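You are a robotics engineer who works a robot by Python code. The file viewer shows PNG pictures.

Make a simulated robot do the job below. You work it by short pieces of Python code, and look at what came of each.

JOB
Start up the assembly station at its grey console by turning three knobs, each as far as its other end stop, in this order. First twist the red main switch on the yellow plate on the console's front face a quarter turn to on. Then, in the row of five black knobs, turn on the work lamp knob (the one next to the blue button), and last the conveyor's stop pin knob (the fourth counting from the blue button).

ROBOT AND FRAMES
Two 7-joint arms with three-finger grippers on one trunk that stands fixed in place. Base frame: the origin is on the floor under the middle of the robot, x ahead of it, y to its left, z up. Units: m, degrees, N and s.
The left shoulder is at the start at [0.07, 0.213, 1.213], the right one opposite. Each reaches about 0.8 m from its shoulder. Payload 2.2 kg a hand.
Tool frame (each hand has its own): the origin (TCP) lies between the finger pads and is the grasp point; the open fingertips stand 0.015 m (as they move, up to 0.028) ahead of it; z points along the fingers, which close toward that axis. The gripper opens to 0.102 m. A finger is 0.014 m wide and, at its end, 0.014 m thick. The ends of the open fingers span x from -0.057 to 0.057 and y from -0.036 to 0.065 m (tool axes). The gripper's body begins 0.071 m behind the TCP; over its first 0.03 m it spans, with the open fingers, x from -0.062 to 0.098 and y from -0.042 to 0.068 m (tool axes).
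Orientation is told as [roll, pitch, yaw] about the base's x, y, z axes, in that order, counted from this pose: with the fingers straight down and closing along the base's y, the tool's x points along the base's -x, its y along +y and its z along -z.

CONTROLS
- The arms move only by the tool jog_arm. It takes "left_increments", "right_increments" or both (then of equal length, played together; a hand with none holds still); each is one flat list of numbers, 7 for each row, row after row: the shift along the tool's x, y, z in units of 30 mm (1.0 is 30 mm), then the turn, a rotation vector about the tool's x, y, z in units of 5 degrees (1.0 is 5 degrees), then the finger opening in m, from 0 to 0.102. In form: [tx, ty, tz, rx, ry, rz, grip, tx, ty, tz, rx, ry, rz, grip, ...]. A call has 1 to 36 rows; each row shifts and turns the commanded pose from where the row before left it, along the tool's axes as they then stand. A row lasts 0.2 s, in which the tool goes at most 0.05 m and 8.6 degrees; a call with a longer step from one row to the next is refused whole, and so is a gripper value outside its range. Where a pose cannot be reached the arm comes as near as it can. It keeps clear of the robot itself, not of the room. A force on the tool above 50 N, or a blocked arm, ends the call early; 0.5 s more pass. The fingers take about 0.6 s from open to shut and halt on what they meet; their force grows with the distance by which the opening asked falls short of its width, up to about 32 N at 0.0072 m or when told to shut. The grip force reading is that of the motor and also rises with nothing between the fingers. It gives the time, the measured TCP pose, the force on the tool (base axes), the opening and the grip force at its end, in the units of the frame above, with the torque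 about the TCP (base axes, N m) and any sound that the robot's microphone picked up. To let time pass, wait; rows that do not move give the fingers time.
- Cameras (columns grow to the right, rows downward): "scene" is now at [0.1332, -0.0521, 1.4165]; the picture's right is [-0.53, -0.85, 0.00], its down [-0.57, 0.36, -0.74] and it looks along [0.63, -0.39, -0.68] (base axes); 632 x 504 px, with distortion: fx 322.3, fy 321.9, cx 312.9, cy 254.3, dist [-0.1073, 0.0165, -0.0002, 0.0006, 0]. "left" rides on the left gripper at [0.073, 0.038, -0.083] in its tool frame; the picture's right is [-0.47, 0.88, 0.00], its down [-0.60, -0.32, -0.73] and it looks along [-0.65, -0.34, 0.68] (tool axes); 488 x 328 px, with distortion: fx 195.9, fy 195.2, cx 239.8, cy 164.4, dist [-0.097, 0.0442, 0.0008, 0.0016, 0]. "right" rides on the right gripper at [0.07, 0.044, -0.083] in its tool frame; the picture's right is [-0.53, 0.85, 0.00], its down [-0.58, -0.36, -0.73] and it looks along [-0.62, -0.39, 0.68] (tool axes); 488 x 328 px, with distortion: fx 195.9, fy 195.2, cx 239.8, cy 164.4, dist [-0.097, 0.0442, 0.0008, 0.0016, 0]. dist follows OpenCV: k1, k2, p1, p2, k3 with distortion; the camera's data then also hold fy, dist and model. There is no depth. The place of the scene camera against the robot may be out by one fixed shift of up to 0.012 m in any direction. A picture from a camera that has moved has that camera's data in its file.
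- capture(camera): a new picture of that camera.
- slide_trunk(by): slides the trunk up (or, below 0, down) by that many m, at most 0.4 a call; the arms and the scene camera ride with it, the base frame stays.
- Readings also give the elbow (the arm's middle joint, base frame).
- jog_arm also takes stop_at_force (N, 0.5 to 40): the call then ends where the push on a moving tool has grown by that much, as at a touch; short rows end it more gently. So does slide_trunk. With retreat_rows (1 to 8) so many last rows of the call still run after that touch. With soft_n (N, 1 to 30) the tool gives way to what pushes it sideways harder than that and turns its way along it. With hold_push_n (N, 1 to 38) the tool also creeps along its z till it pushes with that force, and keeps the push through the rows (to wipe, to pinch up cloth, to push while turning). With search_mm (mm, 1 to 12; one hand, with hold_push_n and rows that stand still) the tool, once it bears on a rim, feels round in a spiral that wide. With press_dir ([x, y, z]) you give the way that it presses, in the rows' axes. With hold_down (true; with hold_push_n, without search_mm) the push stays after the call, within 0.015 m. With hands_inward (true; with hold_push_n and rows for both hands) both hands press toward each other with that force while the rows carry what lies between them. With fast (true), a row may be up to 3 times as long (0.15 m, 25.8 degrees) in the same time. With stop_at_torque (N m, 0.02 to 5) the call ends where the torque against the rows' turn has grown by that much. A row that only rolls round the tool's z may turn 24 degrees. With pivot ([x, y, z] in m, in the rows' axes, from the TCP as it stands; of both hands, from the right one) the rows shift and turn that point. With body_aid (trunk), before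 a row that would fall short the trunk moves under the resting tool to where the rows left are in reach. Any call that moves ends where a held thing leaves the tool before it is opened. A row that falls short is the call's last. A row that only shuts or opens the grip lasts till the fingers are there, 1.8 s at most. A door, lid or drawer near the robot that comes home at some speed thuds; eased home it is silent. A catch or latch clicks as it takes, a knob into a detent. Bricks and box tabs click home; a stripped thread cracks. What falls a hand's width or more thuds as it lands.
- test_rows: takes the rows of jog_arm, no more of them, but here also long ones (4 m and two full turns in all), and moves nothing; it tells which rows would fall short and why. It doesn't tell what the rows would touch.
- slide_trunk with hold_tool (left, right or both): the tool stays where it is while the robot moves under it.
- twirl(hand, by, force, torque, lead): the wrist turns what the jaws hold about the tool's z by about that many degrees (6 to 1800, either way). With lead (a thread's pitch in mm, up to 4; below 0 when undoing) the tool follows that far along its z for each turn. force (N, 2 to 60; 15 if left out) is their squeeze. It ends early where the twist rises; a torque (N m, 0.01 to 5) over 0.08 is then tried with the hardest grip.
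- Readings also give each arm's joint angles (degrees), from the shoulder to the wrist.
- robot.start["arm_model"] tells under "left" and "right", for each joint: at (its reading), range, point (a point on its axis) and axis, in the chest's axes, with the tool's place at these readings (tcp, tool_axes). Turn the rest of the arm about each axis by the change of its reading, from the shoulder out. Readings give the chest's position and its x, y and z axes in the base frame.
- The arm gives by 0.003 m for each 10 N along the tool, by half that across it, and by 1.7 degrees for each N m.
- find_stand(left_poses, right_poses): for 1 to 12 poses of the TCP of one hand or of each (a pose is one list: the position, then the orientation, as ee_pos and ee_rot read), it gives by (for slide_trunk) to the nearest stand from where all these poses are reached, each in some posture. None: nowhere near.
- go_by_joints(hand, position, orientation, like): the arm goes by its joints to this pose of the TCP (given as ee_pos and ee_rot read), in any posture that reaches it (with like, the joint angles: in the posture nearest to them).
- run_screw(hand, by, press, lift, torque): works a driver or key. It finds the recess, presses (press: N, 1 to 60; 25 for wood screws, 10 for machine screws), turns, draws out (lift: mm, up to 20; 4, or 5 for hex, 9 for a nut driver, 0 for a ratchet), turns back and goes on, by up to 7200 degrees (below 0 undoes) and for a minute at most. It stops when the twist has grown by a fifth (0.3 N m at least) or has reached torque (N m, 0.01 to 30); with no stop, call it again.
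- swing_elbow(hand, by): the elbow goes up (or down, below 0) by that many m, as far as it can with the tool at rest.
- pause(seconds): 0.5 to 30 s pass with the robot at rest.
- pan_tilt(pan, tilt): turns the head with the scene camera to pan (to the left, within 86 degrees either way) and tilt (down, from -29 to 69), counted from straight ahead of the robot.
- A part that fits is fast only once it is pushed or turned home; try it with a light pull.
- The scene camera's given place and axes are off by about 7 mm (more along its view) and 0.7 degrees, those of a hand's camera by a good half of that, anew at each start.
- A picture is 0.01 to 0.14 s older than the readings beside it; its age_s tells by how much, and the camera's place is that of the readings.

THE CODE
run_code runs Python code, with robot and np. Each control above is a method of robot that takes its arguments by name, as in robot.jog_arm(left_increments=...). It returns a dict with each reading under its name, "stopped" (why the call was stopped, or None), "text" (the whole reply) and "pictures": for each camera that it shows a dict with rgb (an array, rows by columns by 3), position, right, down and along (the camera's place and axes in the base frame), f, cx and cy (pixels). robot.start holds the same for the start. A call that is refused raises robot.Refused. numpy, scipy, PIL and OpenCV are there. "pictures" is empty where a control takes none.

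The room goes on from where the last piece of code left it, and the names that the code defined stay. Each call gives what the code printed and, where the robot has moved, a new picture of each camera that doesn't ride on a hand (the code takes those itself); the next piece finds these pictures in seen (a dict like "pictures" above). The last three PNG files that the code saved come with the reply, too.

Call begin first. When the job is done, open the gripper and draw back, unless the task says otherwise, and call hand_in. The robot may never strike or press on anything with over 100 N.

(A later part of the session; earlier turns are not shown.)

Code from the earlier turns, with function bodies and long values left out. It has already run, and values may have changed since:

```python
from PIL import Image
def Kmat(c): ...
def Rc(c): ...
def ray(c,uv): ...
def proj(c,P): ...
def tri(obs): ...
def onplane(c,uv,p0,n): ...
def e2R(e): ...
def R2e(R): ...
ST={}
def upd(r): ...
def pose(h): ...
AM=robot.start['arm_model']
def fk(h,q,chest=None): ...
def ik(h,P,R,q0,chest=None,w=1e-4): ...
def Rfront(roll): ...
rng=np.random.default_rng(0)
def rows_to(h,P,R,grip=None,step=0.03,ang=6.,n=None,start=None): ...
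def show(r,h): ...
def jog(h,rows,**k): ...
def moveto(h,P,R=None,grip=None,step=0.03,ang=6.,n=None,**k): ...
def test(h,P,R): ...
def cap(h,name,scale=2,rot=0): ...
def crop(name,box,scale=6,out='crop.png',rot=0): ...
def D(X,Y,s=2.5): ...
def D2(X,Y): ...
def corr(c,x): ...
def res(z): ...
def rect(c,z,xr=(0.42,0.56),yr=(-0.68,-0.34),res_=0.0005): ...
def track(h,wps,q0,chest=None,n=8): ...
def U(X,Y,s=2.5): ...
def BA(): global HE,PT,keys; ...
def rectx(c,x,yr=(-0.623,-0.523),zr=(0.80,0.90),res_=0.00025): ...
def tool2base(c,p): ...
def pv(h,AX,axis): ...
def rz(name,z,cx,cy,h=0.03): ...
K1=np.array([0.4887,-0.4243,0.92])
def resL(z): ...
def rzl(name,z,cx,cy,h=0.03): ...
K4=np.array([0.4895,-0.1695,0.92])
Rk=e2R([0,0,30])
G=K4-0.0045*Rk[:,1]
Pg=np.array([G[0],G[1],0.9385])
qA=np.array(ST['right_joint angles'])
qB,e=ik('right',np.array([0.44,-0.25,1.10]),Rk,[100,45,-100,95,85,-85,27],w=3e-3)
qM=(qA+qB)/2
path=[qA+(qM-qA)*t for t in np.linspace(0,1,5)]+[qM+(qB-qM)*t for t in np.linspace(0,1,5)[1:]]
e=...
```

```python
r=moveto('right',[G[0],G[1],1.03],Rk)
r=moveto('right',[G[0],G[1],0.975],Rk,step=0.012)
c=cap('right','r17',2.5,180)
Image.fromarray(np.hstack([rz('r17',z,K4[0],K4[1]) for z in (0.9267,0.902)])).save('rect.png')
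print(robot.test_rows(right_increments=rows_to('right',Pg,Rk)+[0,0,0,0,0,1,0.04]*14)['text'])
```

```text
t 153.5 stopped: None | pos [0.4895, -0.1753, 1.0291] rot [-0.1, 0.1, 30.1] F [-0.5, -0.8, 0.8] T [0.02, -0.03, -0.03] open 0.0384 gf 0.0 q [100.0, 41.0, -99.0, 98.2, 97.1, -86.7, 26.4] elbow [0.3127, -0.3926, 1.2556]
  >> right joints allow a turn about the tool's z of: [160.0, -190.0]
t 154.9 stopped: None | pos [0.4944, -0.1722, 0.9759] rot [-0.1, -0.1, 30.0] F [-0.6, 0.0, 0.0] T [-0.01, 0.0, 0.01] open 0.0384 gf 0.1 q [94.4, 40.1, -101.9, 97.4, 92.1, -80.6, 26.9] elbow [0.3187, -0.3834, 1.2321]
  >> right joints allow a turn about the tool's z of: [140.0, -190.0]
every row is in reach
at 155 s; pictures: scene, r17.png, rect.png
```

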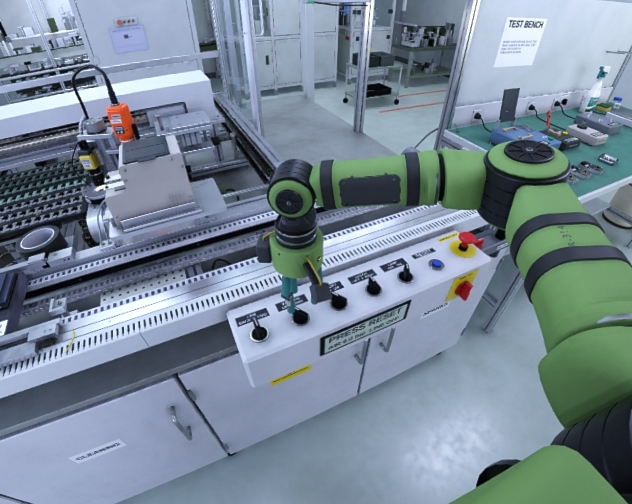

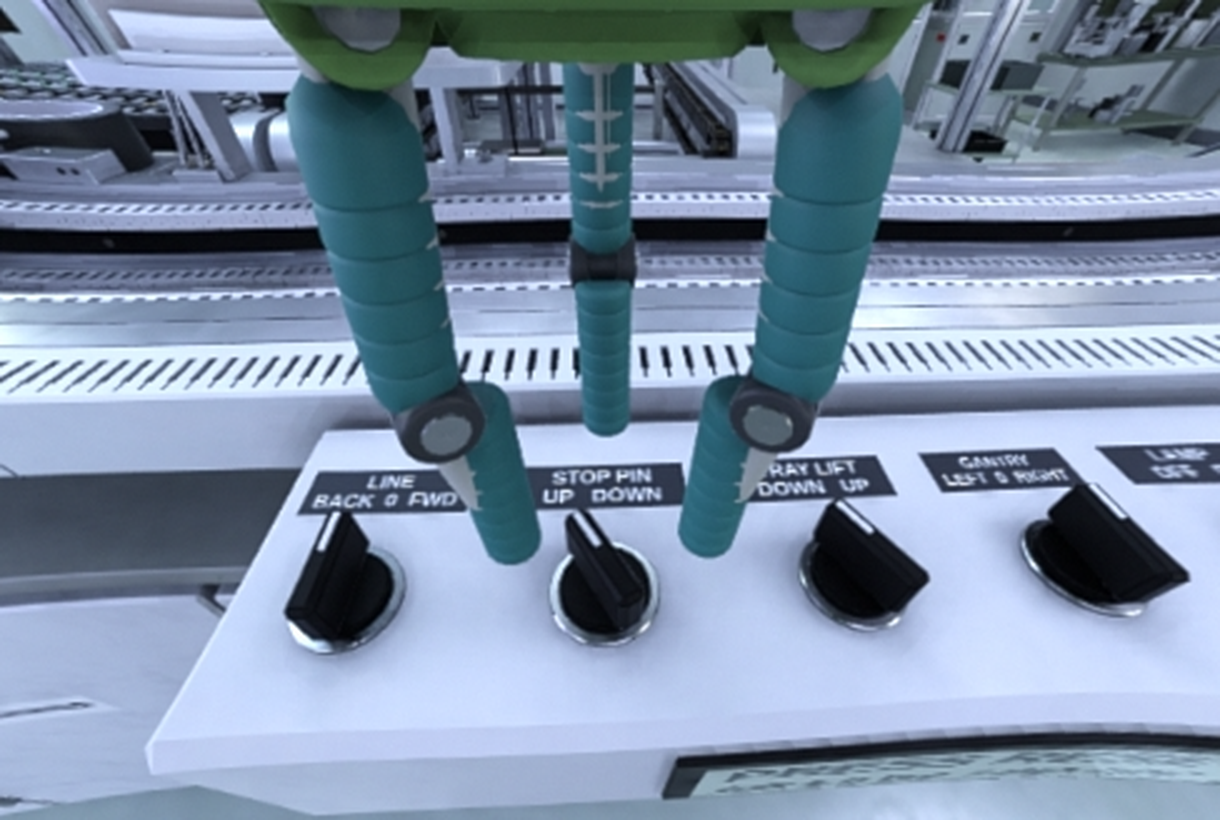

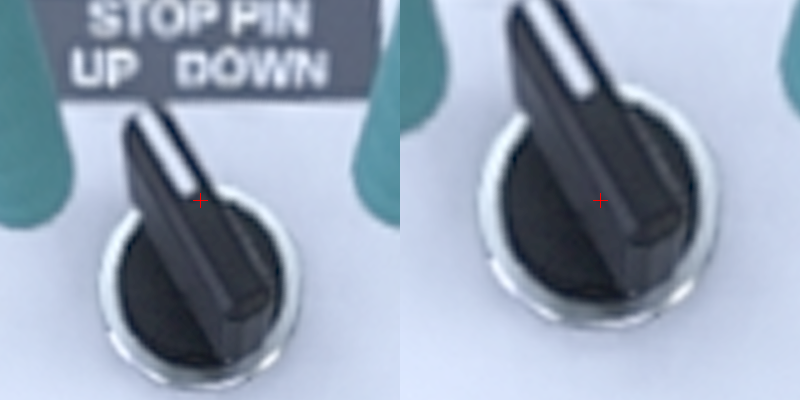

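```python
K4=np.array([0.4889,-0.1693,0.92]);G=K4-0.0045*Rk[:,1];print(G)
r=moveto('right',[G[0],G[1],0.962],Rk,step=0.005)
r=moveto('right',[G[0],G[1],0.938],Rk,step=0.004,stop_at_force=5)
c=cap('right','k4a',2.5,180)
if not r['stopped'] and np.linalg.norm(pose('right')[0][:2]-G[:2])<0.002:
    for g in [0.025,0.019,0.014]:
        r=jog('right',[0,0,0,0,0,0,g]*3)
    c=cap('right','k4b',2.5,180)
```

```text
[ 0.4911 -0.1732  0.92  ]
t 156.0 stopped: None | pos [0.4891, -0.1723, 0.9627] rot [-0.2, 0.0, 29.9] F [-0.3, 1.1, -0.9] T [-0.01, 0.04, 0.01] open 0.0384 gf 0.0 q [92.9, 40.4, -102.4, 98.2, 90.7, -79.3, 27.5] elbow [0.3192, -0.3879, 1.2279]
  >> right joints allow a turn about the tool's z of: [140.0, -190.0]
t 157.9 stopped: None | pos [0.4924, -0.1744, 0.9389] rot [0.3, 0.4, 29.9] F [0.3, -0.2, 0.5] T [0.01, 0.04, -0.02] open 0.0384 gf 0.1 q [90.1, 39.7, -103.0, 96.0, 89.1, -77.2, 26.3] elbow [0.3215, -0.3849, 1.2143]
  >> right joints allow a turn about the tool's z of: [140.0, -190.0]
t 158.9 stopped: None | pos [0.4924, -0.1744, 0.9387] rot [0.3, 0.4, 29.9] F [0.5, 0.1, 1.0] T [0.01, -0.03, 0.02] open 0.0229 gf 0.2 q [90.1, 39.7, -103.0, 95.9, 89.1, -77.2, 26.3] elbow [0.3195, -0.384, 1.2134]
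  >> right joints allow a turn about the tool's z of: [140.0, -190.0]
t 159.9 stopped: None | pos [0.4924, -0.1745, 0.9388] rot [0.3, 0.4, 29.9] F [0.4, -0.6, 0.5] T [0.0, 0.0, -0.01] open 0.0171 gf 0.1 q [90.1, 39.7, -103.0, 95.9, 89.1, -77.2, 26.3] elbow [0.3195, -0.384, 1.2134]
  >> right joints allow a turn about the tool's z of: [140.0, -190.0]
t 161.0 stopped: None | pos [0.493, -0.1745, 0.9386] rot [0.4, 0.3, 29.9] F [0.1, 0.0, 0.8] T [0.01, -0.03, 0.0] open 0.0142 gf 9.9 q [90.0, 39.7, -103.0, 96.0, 89.1, -77.2, 26.4] elbow [0.3166, -0.3834, 1.2153]
  >> right joints allow a turn about the tool's z of: [140.0, -190.0]
at 161 s; pictures: scene, k4a.png, k4b.png
```

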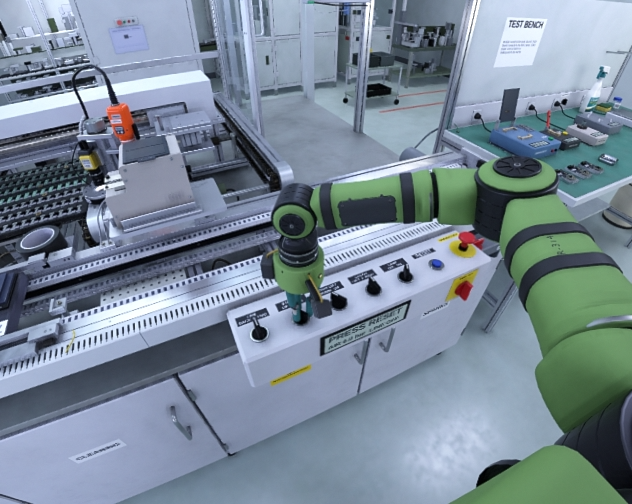

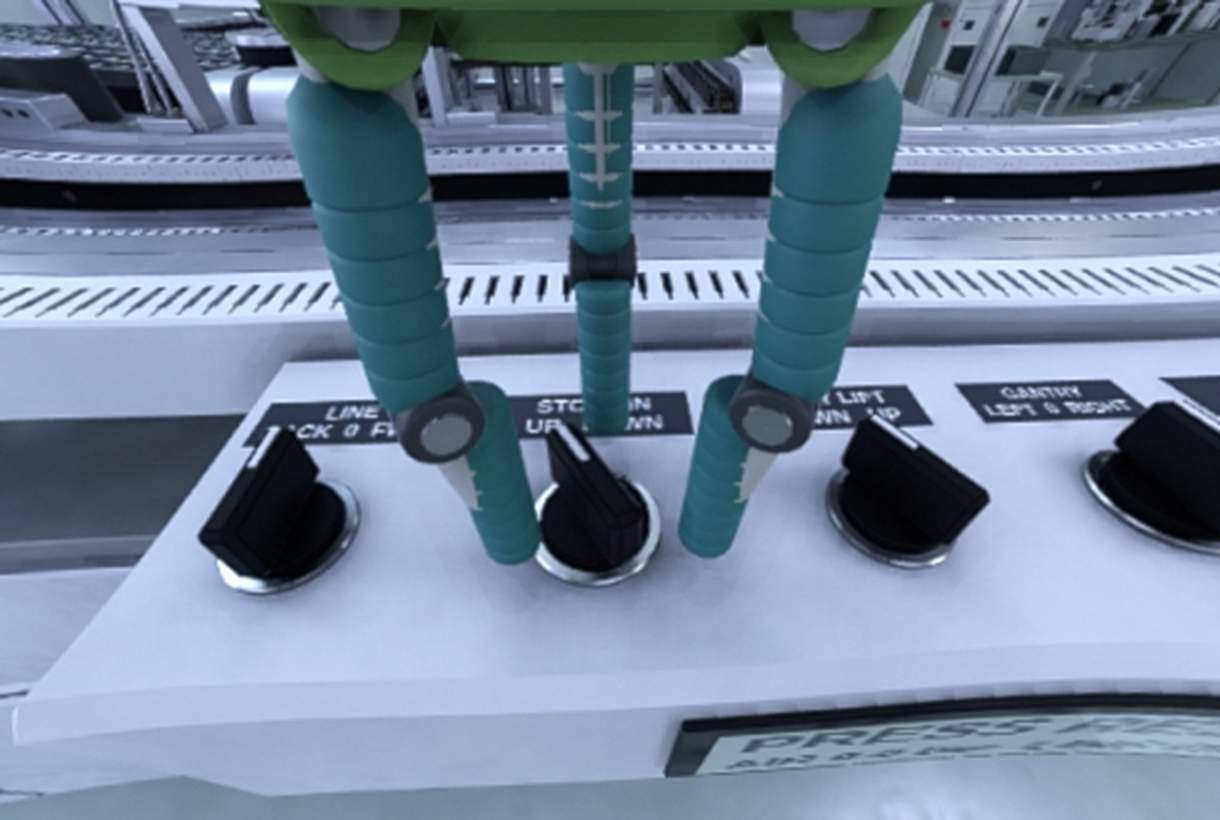

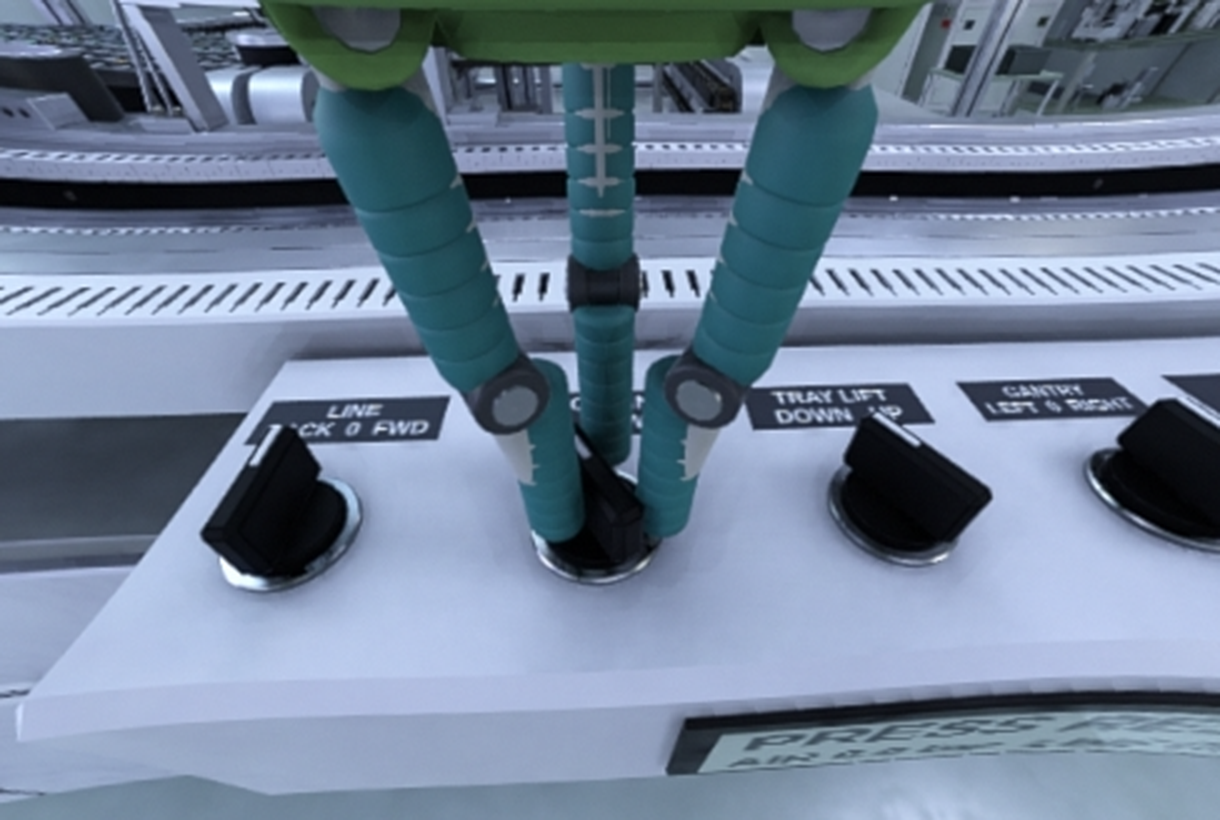

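```python
r=jog('right',[0,0,0,0,0,0,0.0]*3)
PV=[0.0008,0.0046,0.0]
for n in (3,4,3):
    r=jog('right',[0,0,0,0,0,1.0,0.0]*n+[0,0,0,0,0,0,0.0]*2,pivot=PV,stop_at_torque=0.25)
    if r['stopped']: break
if not r['stopped']:
  for i in range(10):
    r=jog('right',[0,0,0,0,0,0.2,0.0]*2+[0,0,0,0,0,0,0.0]*3,pivot=PV,stop_at_torque=0.22)
    if r['stopped'] or r['right_ft_torque'][2]>0.18: break
c=cap('right','k4c',2.5,180)
```

```text
t 162.0 stopped: None | pos [0.493, -0.1745, 0.9386] rot [0.3, 0.2, 29.8] F [-0.1, 0.8, -0.9] T [-0.03, 0.03, 0.0] open 0.0138 gf 29.7 q [90.0, 39.7, -103.0, 96.0, 89.1, -77.2, 26.5] elbow [0.3166, -0.3834, 1.2153]
  >> right joints allow a turn about the tool's z of: [140.0, -190.0]
t 163.2 stopped: None | pos [0.4913, -0.1737, 0.9377] rot [0.2, 0.3, 15.1] F [0.2, 1.9, 0.5] T [-0.01, 0.02, 0.01] open 0.0138 gf 30.0 q [90.7, 39.9, -103.9, 96.4, 89.5, -76.6, 41.4] elbow [0.319, -0.3858, 1.2154]
  >> right joints allow a turn about the tool's z of: [130.0, -210.0]
t 164.5 stopped: None | pos [0.4897, -0.1742, 0.9376] rot [0.4, 0.3, -5.1] F [2.1, 0.8, 0.9] T [0.02, 0.04, 0.02] open 0.0138 gf 29.6 q [90.1, 40.4, -103.0, 97.1, 88.9, -77.0, 61.9] elbow [0.3174, -0.389, 1.2161]
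  >> right joints allow a turn about the tool's z of: [110.0, -230.0]
t 165.6 stopped: None | pos [0.4886, -0.1745, 0.9366] rot [0.4, 0.3, -19.8] F [3.5, 2.6, -0.9] T [0.0, 0.0, 0.05] open 0.0138 gf 29.5 q [90.5, 40.6, -103.0, 97.6, 89.0, -77.0, 77.0] elbow [0.3173, -0.3871, 1.2112]
  >> right joints allow a turn about the tool's z of: [90.0, -240.0]
t 166.6 stopped: None | pos [0.4885, -0.1744, 0.9366] rot [0.4, 0.3, -22.2] F [0.3, 1.3, 0.7] T [-0.03, -0.03, -0.01] open 0.0138 gf 29.4 q [90.4, 40.6, -103.0, 97.6, 89.0, -77.0, 79.2] elbow [0.3173, -0.3871, 1.2112]
  >> right joints allow a turn about the tool's z of: [90.0, -250.0]
t 167.7 stopped: None | pos [0.4883, -0.1744, 0.9366] rot [0.4, 0.3, -24.3] F [1.0, 2.2, -0.4] T [-0.03, -0.03, -0.05] open 0.0138 gf 29.2 q [90.3, 40.6, -102.9, 97.7, 88.9, -77.1, 81.3] elbow [0.3173, -0.3871, 1.2112]
  >> right joints allow a turn about the tool's z of: [90.0, -250.0]
t 171.6 stopped: None | pos [0.4882, -0.1743, 0.9366] rot [0.4, 0.4, -26.2] F [1.8, 3.2, -0.3] T [0.04, -0.05, -0.06] open 0.0138 gf 29.2 q [89.4, 40.6, -102.6, 97.4, 88.2, -76.8, 83.2] elbow [0.3176, -0.3876, 1.2156]
  >> right joints allow a turn about the tool's z of: [90.0, -250.0]
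t 172.6 stopped: None | pos [0.4881, -0.1743, 0.9366] rot [0.4, 0.4, -28.1] F [0.9, 2.9, 1.1] T [-0.01, 0.03, -0.08] open 0.0138 gf 29.7 q [88.9, 40.5, -102.7, 97.3, 87.7, -76.4, 85.2] elbow [0.3196, -0.386, 1.2181]
  >> right joints allow a turn about the tool's z of: [80.0, -250.0]
  >> heard: click
t 173.7 stopped: None | pos [0.4875, -0.1727, 0.9379] rot [0.3, 0.3, -30.0] F [0.5, 2.4, 0.4] T [0.02, -0.01, 0.05] open 0.0138 gf 29.1 q [88.8, 40.5, -102.6, 97.3, 87.7, -76.5, 87.1] elbow [0.3196, -0.386, 1.2181]
  >> right joints allow a turn about the tool's z of: [80.0, -250.0]
t 174.7 stopped: stopped in row 3 (right hand): the torque grew by the amount asked; the commanded pose is now the measured one | pos [0.4874, -0.1727, 0.9379] rot [0.3, 0.3, -30.3] F [0.3, 0.6, -0.3] T [-0.02, -0.02, 0.06] open 0.0138 gf 29.4 q [88.7, 40.4, -102.5, 97.2, 87.6, -76.6, 87.4] elbow [0.3188, -0.3858, 1.215]
  >> right joints allow a turn about the tool's z of: [80.0, -260.0]
  >> stopped in row 3 (right hand): the torque grew by the amount asked; the commanded pose is now the measured one
at 175 s; pictures: scene, k4c.png
```

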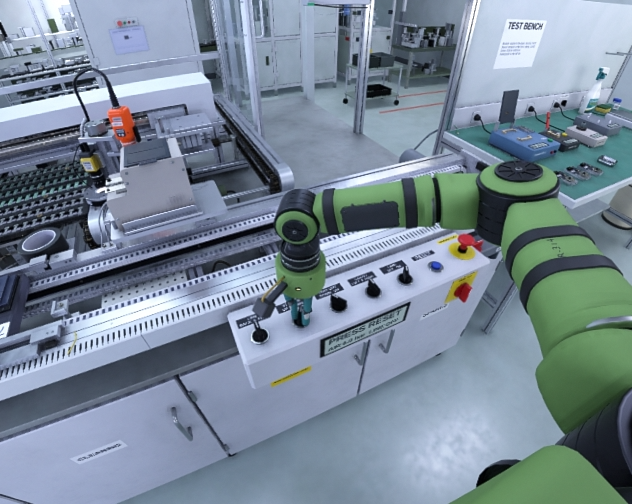

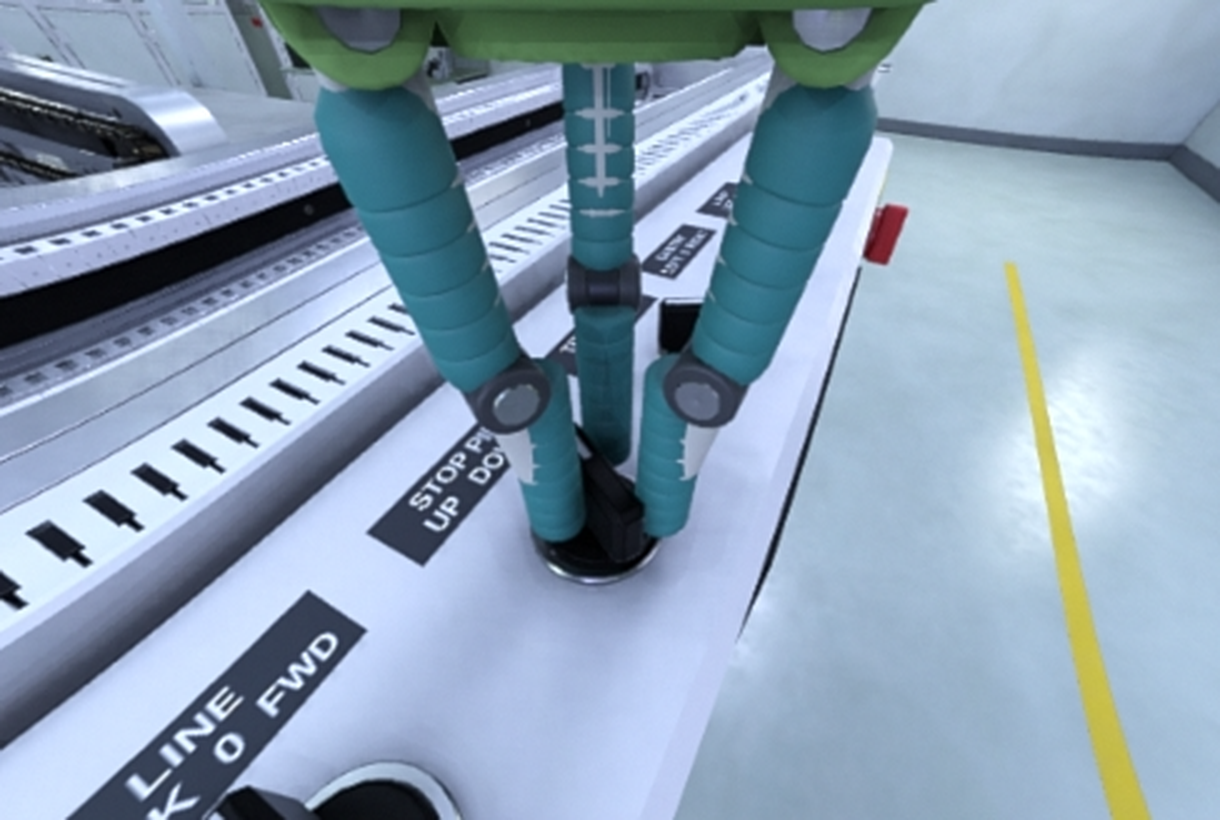

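```python
r=jog('right',[0,0,0,0,0,0,0.04]*3)
p,R=pose('right')
r=moveto('right',p+[0,0,0.065],R,step=0.012)
r=moveto('right',[0.489,-0.172,1.005],Rk);c=cap('right','r18',2.5,180)
r=moveto('right',[0.47,-0.20,1.08],Rk)
r=moveto('right',[0.40,-0.335,1.10],Rk,grip=0.1)
r=upd(robot.pause(seconds=3))
c=cap('right','r19',2.5,180)
c=cap('scene','fin',1);crop('fin',(210,210,510,400),4,'fincrop.png')
```

```text
t 175.6 stopped: None | pos [0.4874, -0.1727, 0.9379] rot [0.3, 0.3, -30.3] F [-0.1, 0.2, 0.1] T [0.0, 0.03, 0.02] open 0.0379 gf 0.1 q [88.7, 40.4, -102.5, 97.2, 87.6, -76.6, 87.4] elbow [0.3175, -0.3849, 1.2185]
  >> right joints allow a turn about the tool's z of: [80.0, -260.0]
t 177.4 stopped: None | pos [0.4876, -0.1736, 1.003] rot [0.3, 0.3, -30.3] F [0.1, 0.1, -0.5] T [-0.01, 0.0, -0.01] open 0.0379 gf 0.1 q [95.1, 41.8, -97.8, 99.4, 93.4, -84.7, 87.4] elbow [0.3118, -0.3912, 1.2371]
  >> right joints allow a turn about the tool's z of: [80.0, -260.0]
t 180.2 stopped: None | pos [0.4884, -0.1721, 1.005] rot [0.2, 0.0, 30.0] F [0.5, -0.6, 0.2] T [0.02, -0.03, -0.01] open 0.0379 gf 0.0 q [93.3, 41.5, -95.5, 98.9, 92.2, -86.1, 27.3] elbow [0.3156, -0.3885, 1.2336]
  >> right joints allow a turn about the tool's z of: [140.0, -200.0]
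t 181.3 stopped: None | pos [0.4695, -0.2006, 1.0791] rot [-0.1, -0.3, 29.9] F [0.5, 0.1, -0.2] T [-0.03, 0.03, -0.02] open 0.0379 gf 0.1 q [101.2, 47.1, -90.3, 103.1, 98.9, -95.6, 26.3] elbow [0.2936, -0.4164, 1.2611]
  >> right joints allow a turn about the tool's z of: [150.0, -200.0]
t 183.1 stopped: None | pos [0.4019, -0.3341, 1.101] rot [0.0, 0.2, 30.1] F [0.2, -0.7, 0.0] T [0.0, -0.03, -0.03] open 0.0975 gf 0.0 q [105.8, 72.9, -89.0, 113.6, 100.9, -102.8, 11.8] elbow [0.1782, -0.4924, 1.2469]
  >> right joints allow a turn about the tool's z of: [160.0, -180.0]
at 186 s; pictures: scene, r19.png, fin.png, fincrop.png
```

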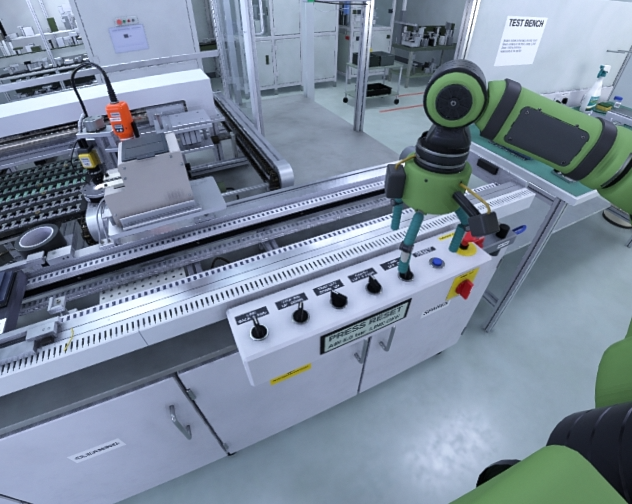

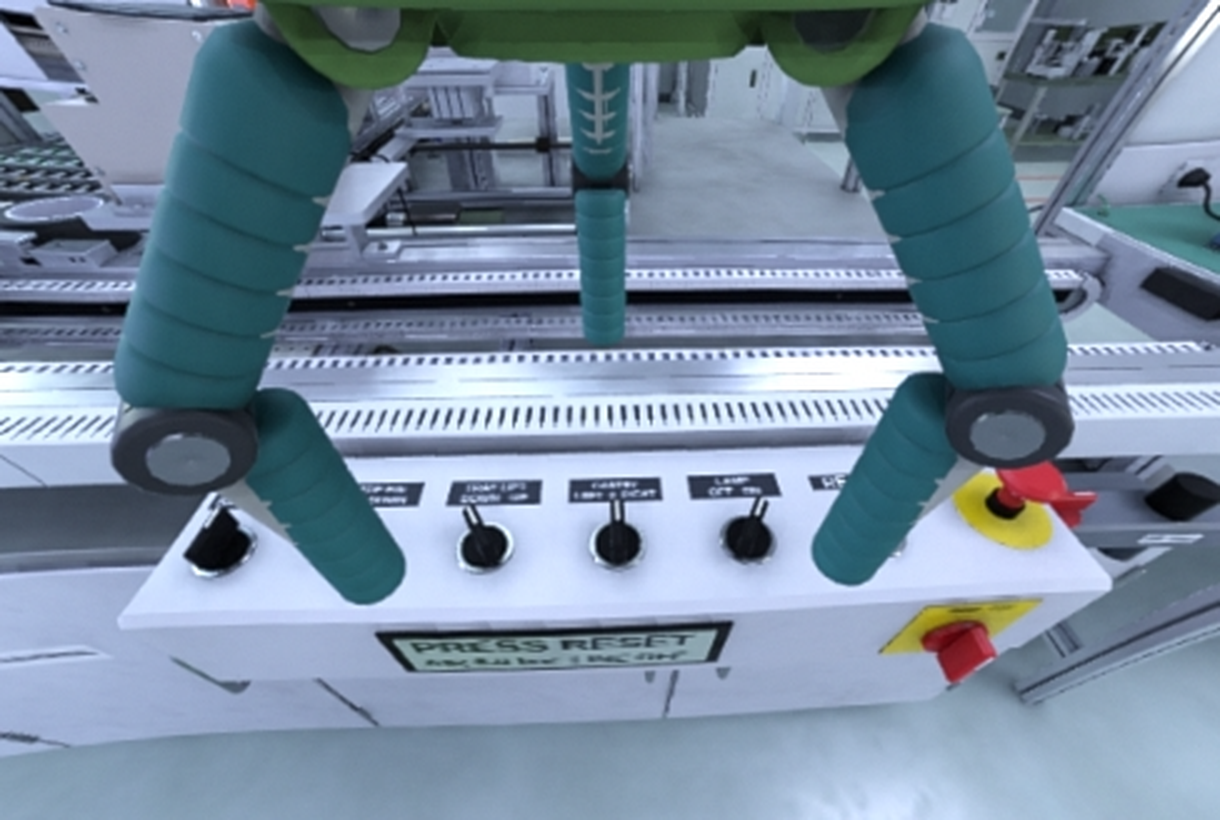

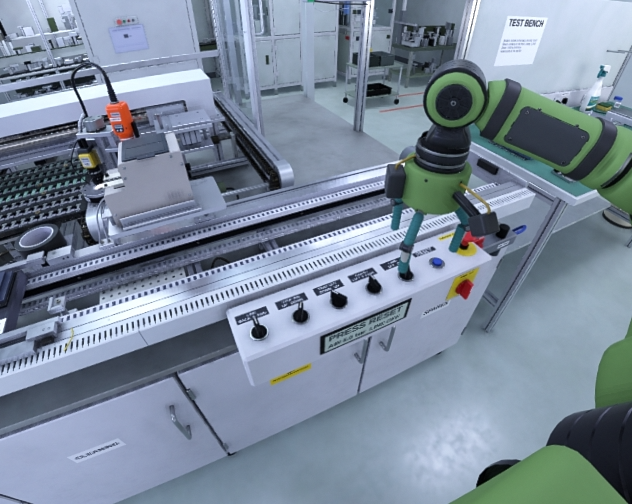

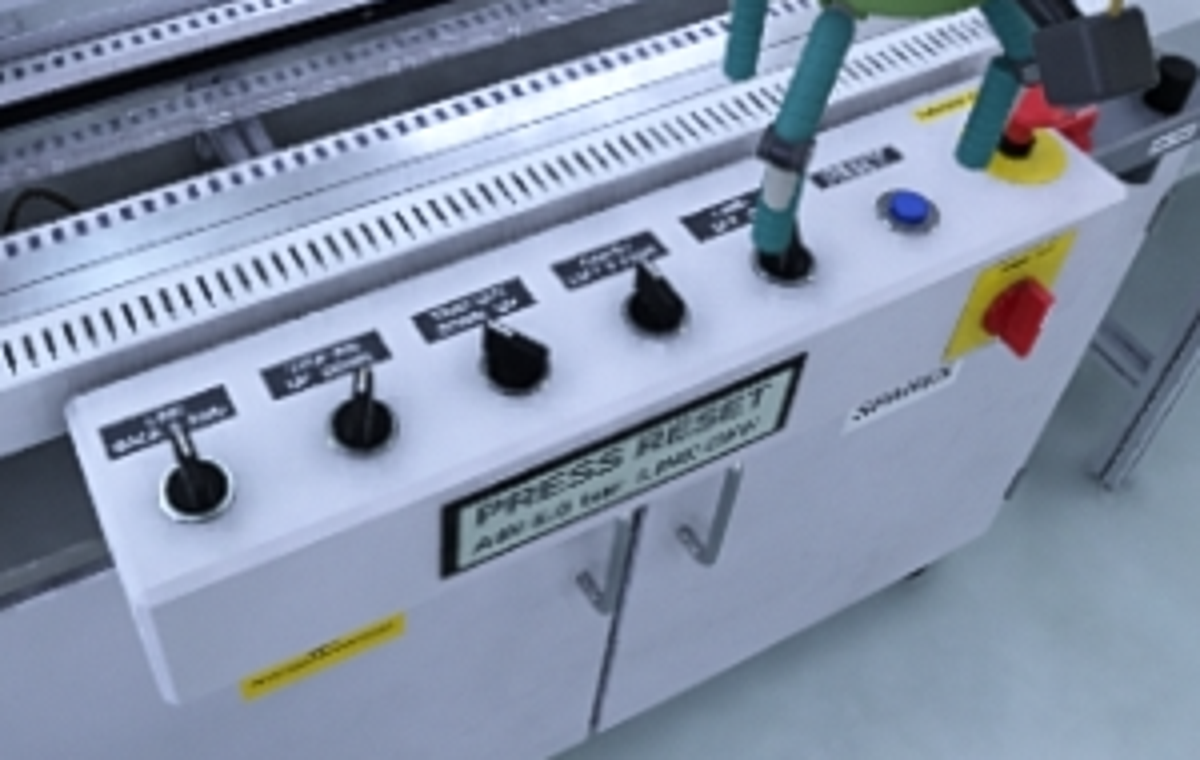

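```python
Image.fromarray(np.hstack([rz('r17',0.9267,K4[0],K4[1]),rz('r18',0.9267,K4[0],K4[1]),rz('r16',0.9267,K1[0],K1[1])])).save('rect.png')
Image.open('r18.png').save('r18b.png')
```

```text
at 186 s; pictures: rect.png, r18b.png
```

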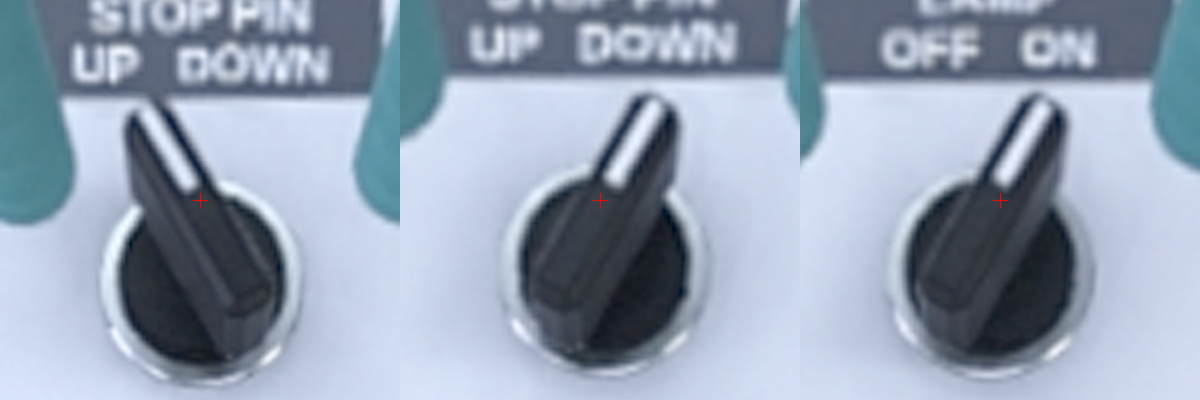

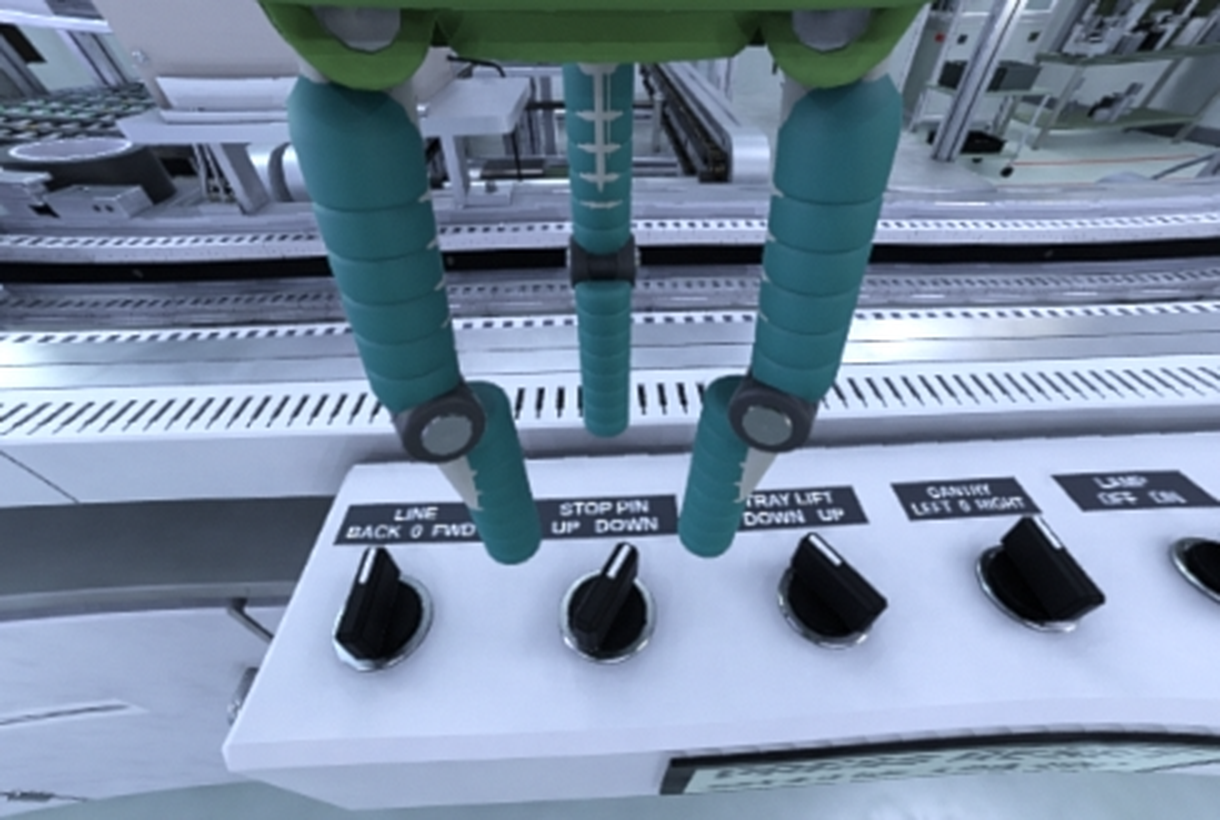

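Request:
hand_in()

```text
Handed in.
```

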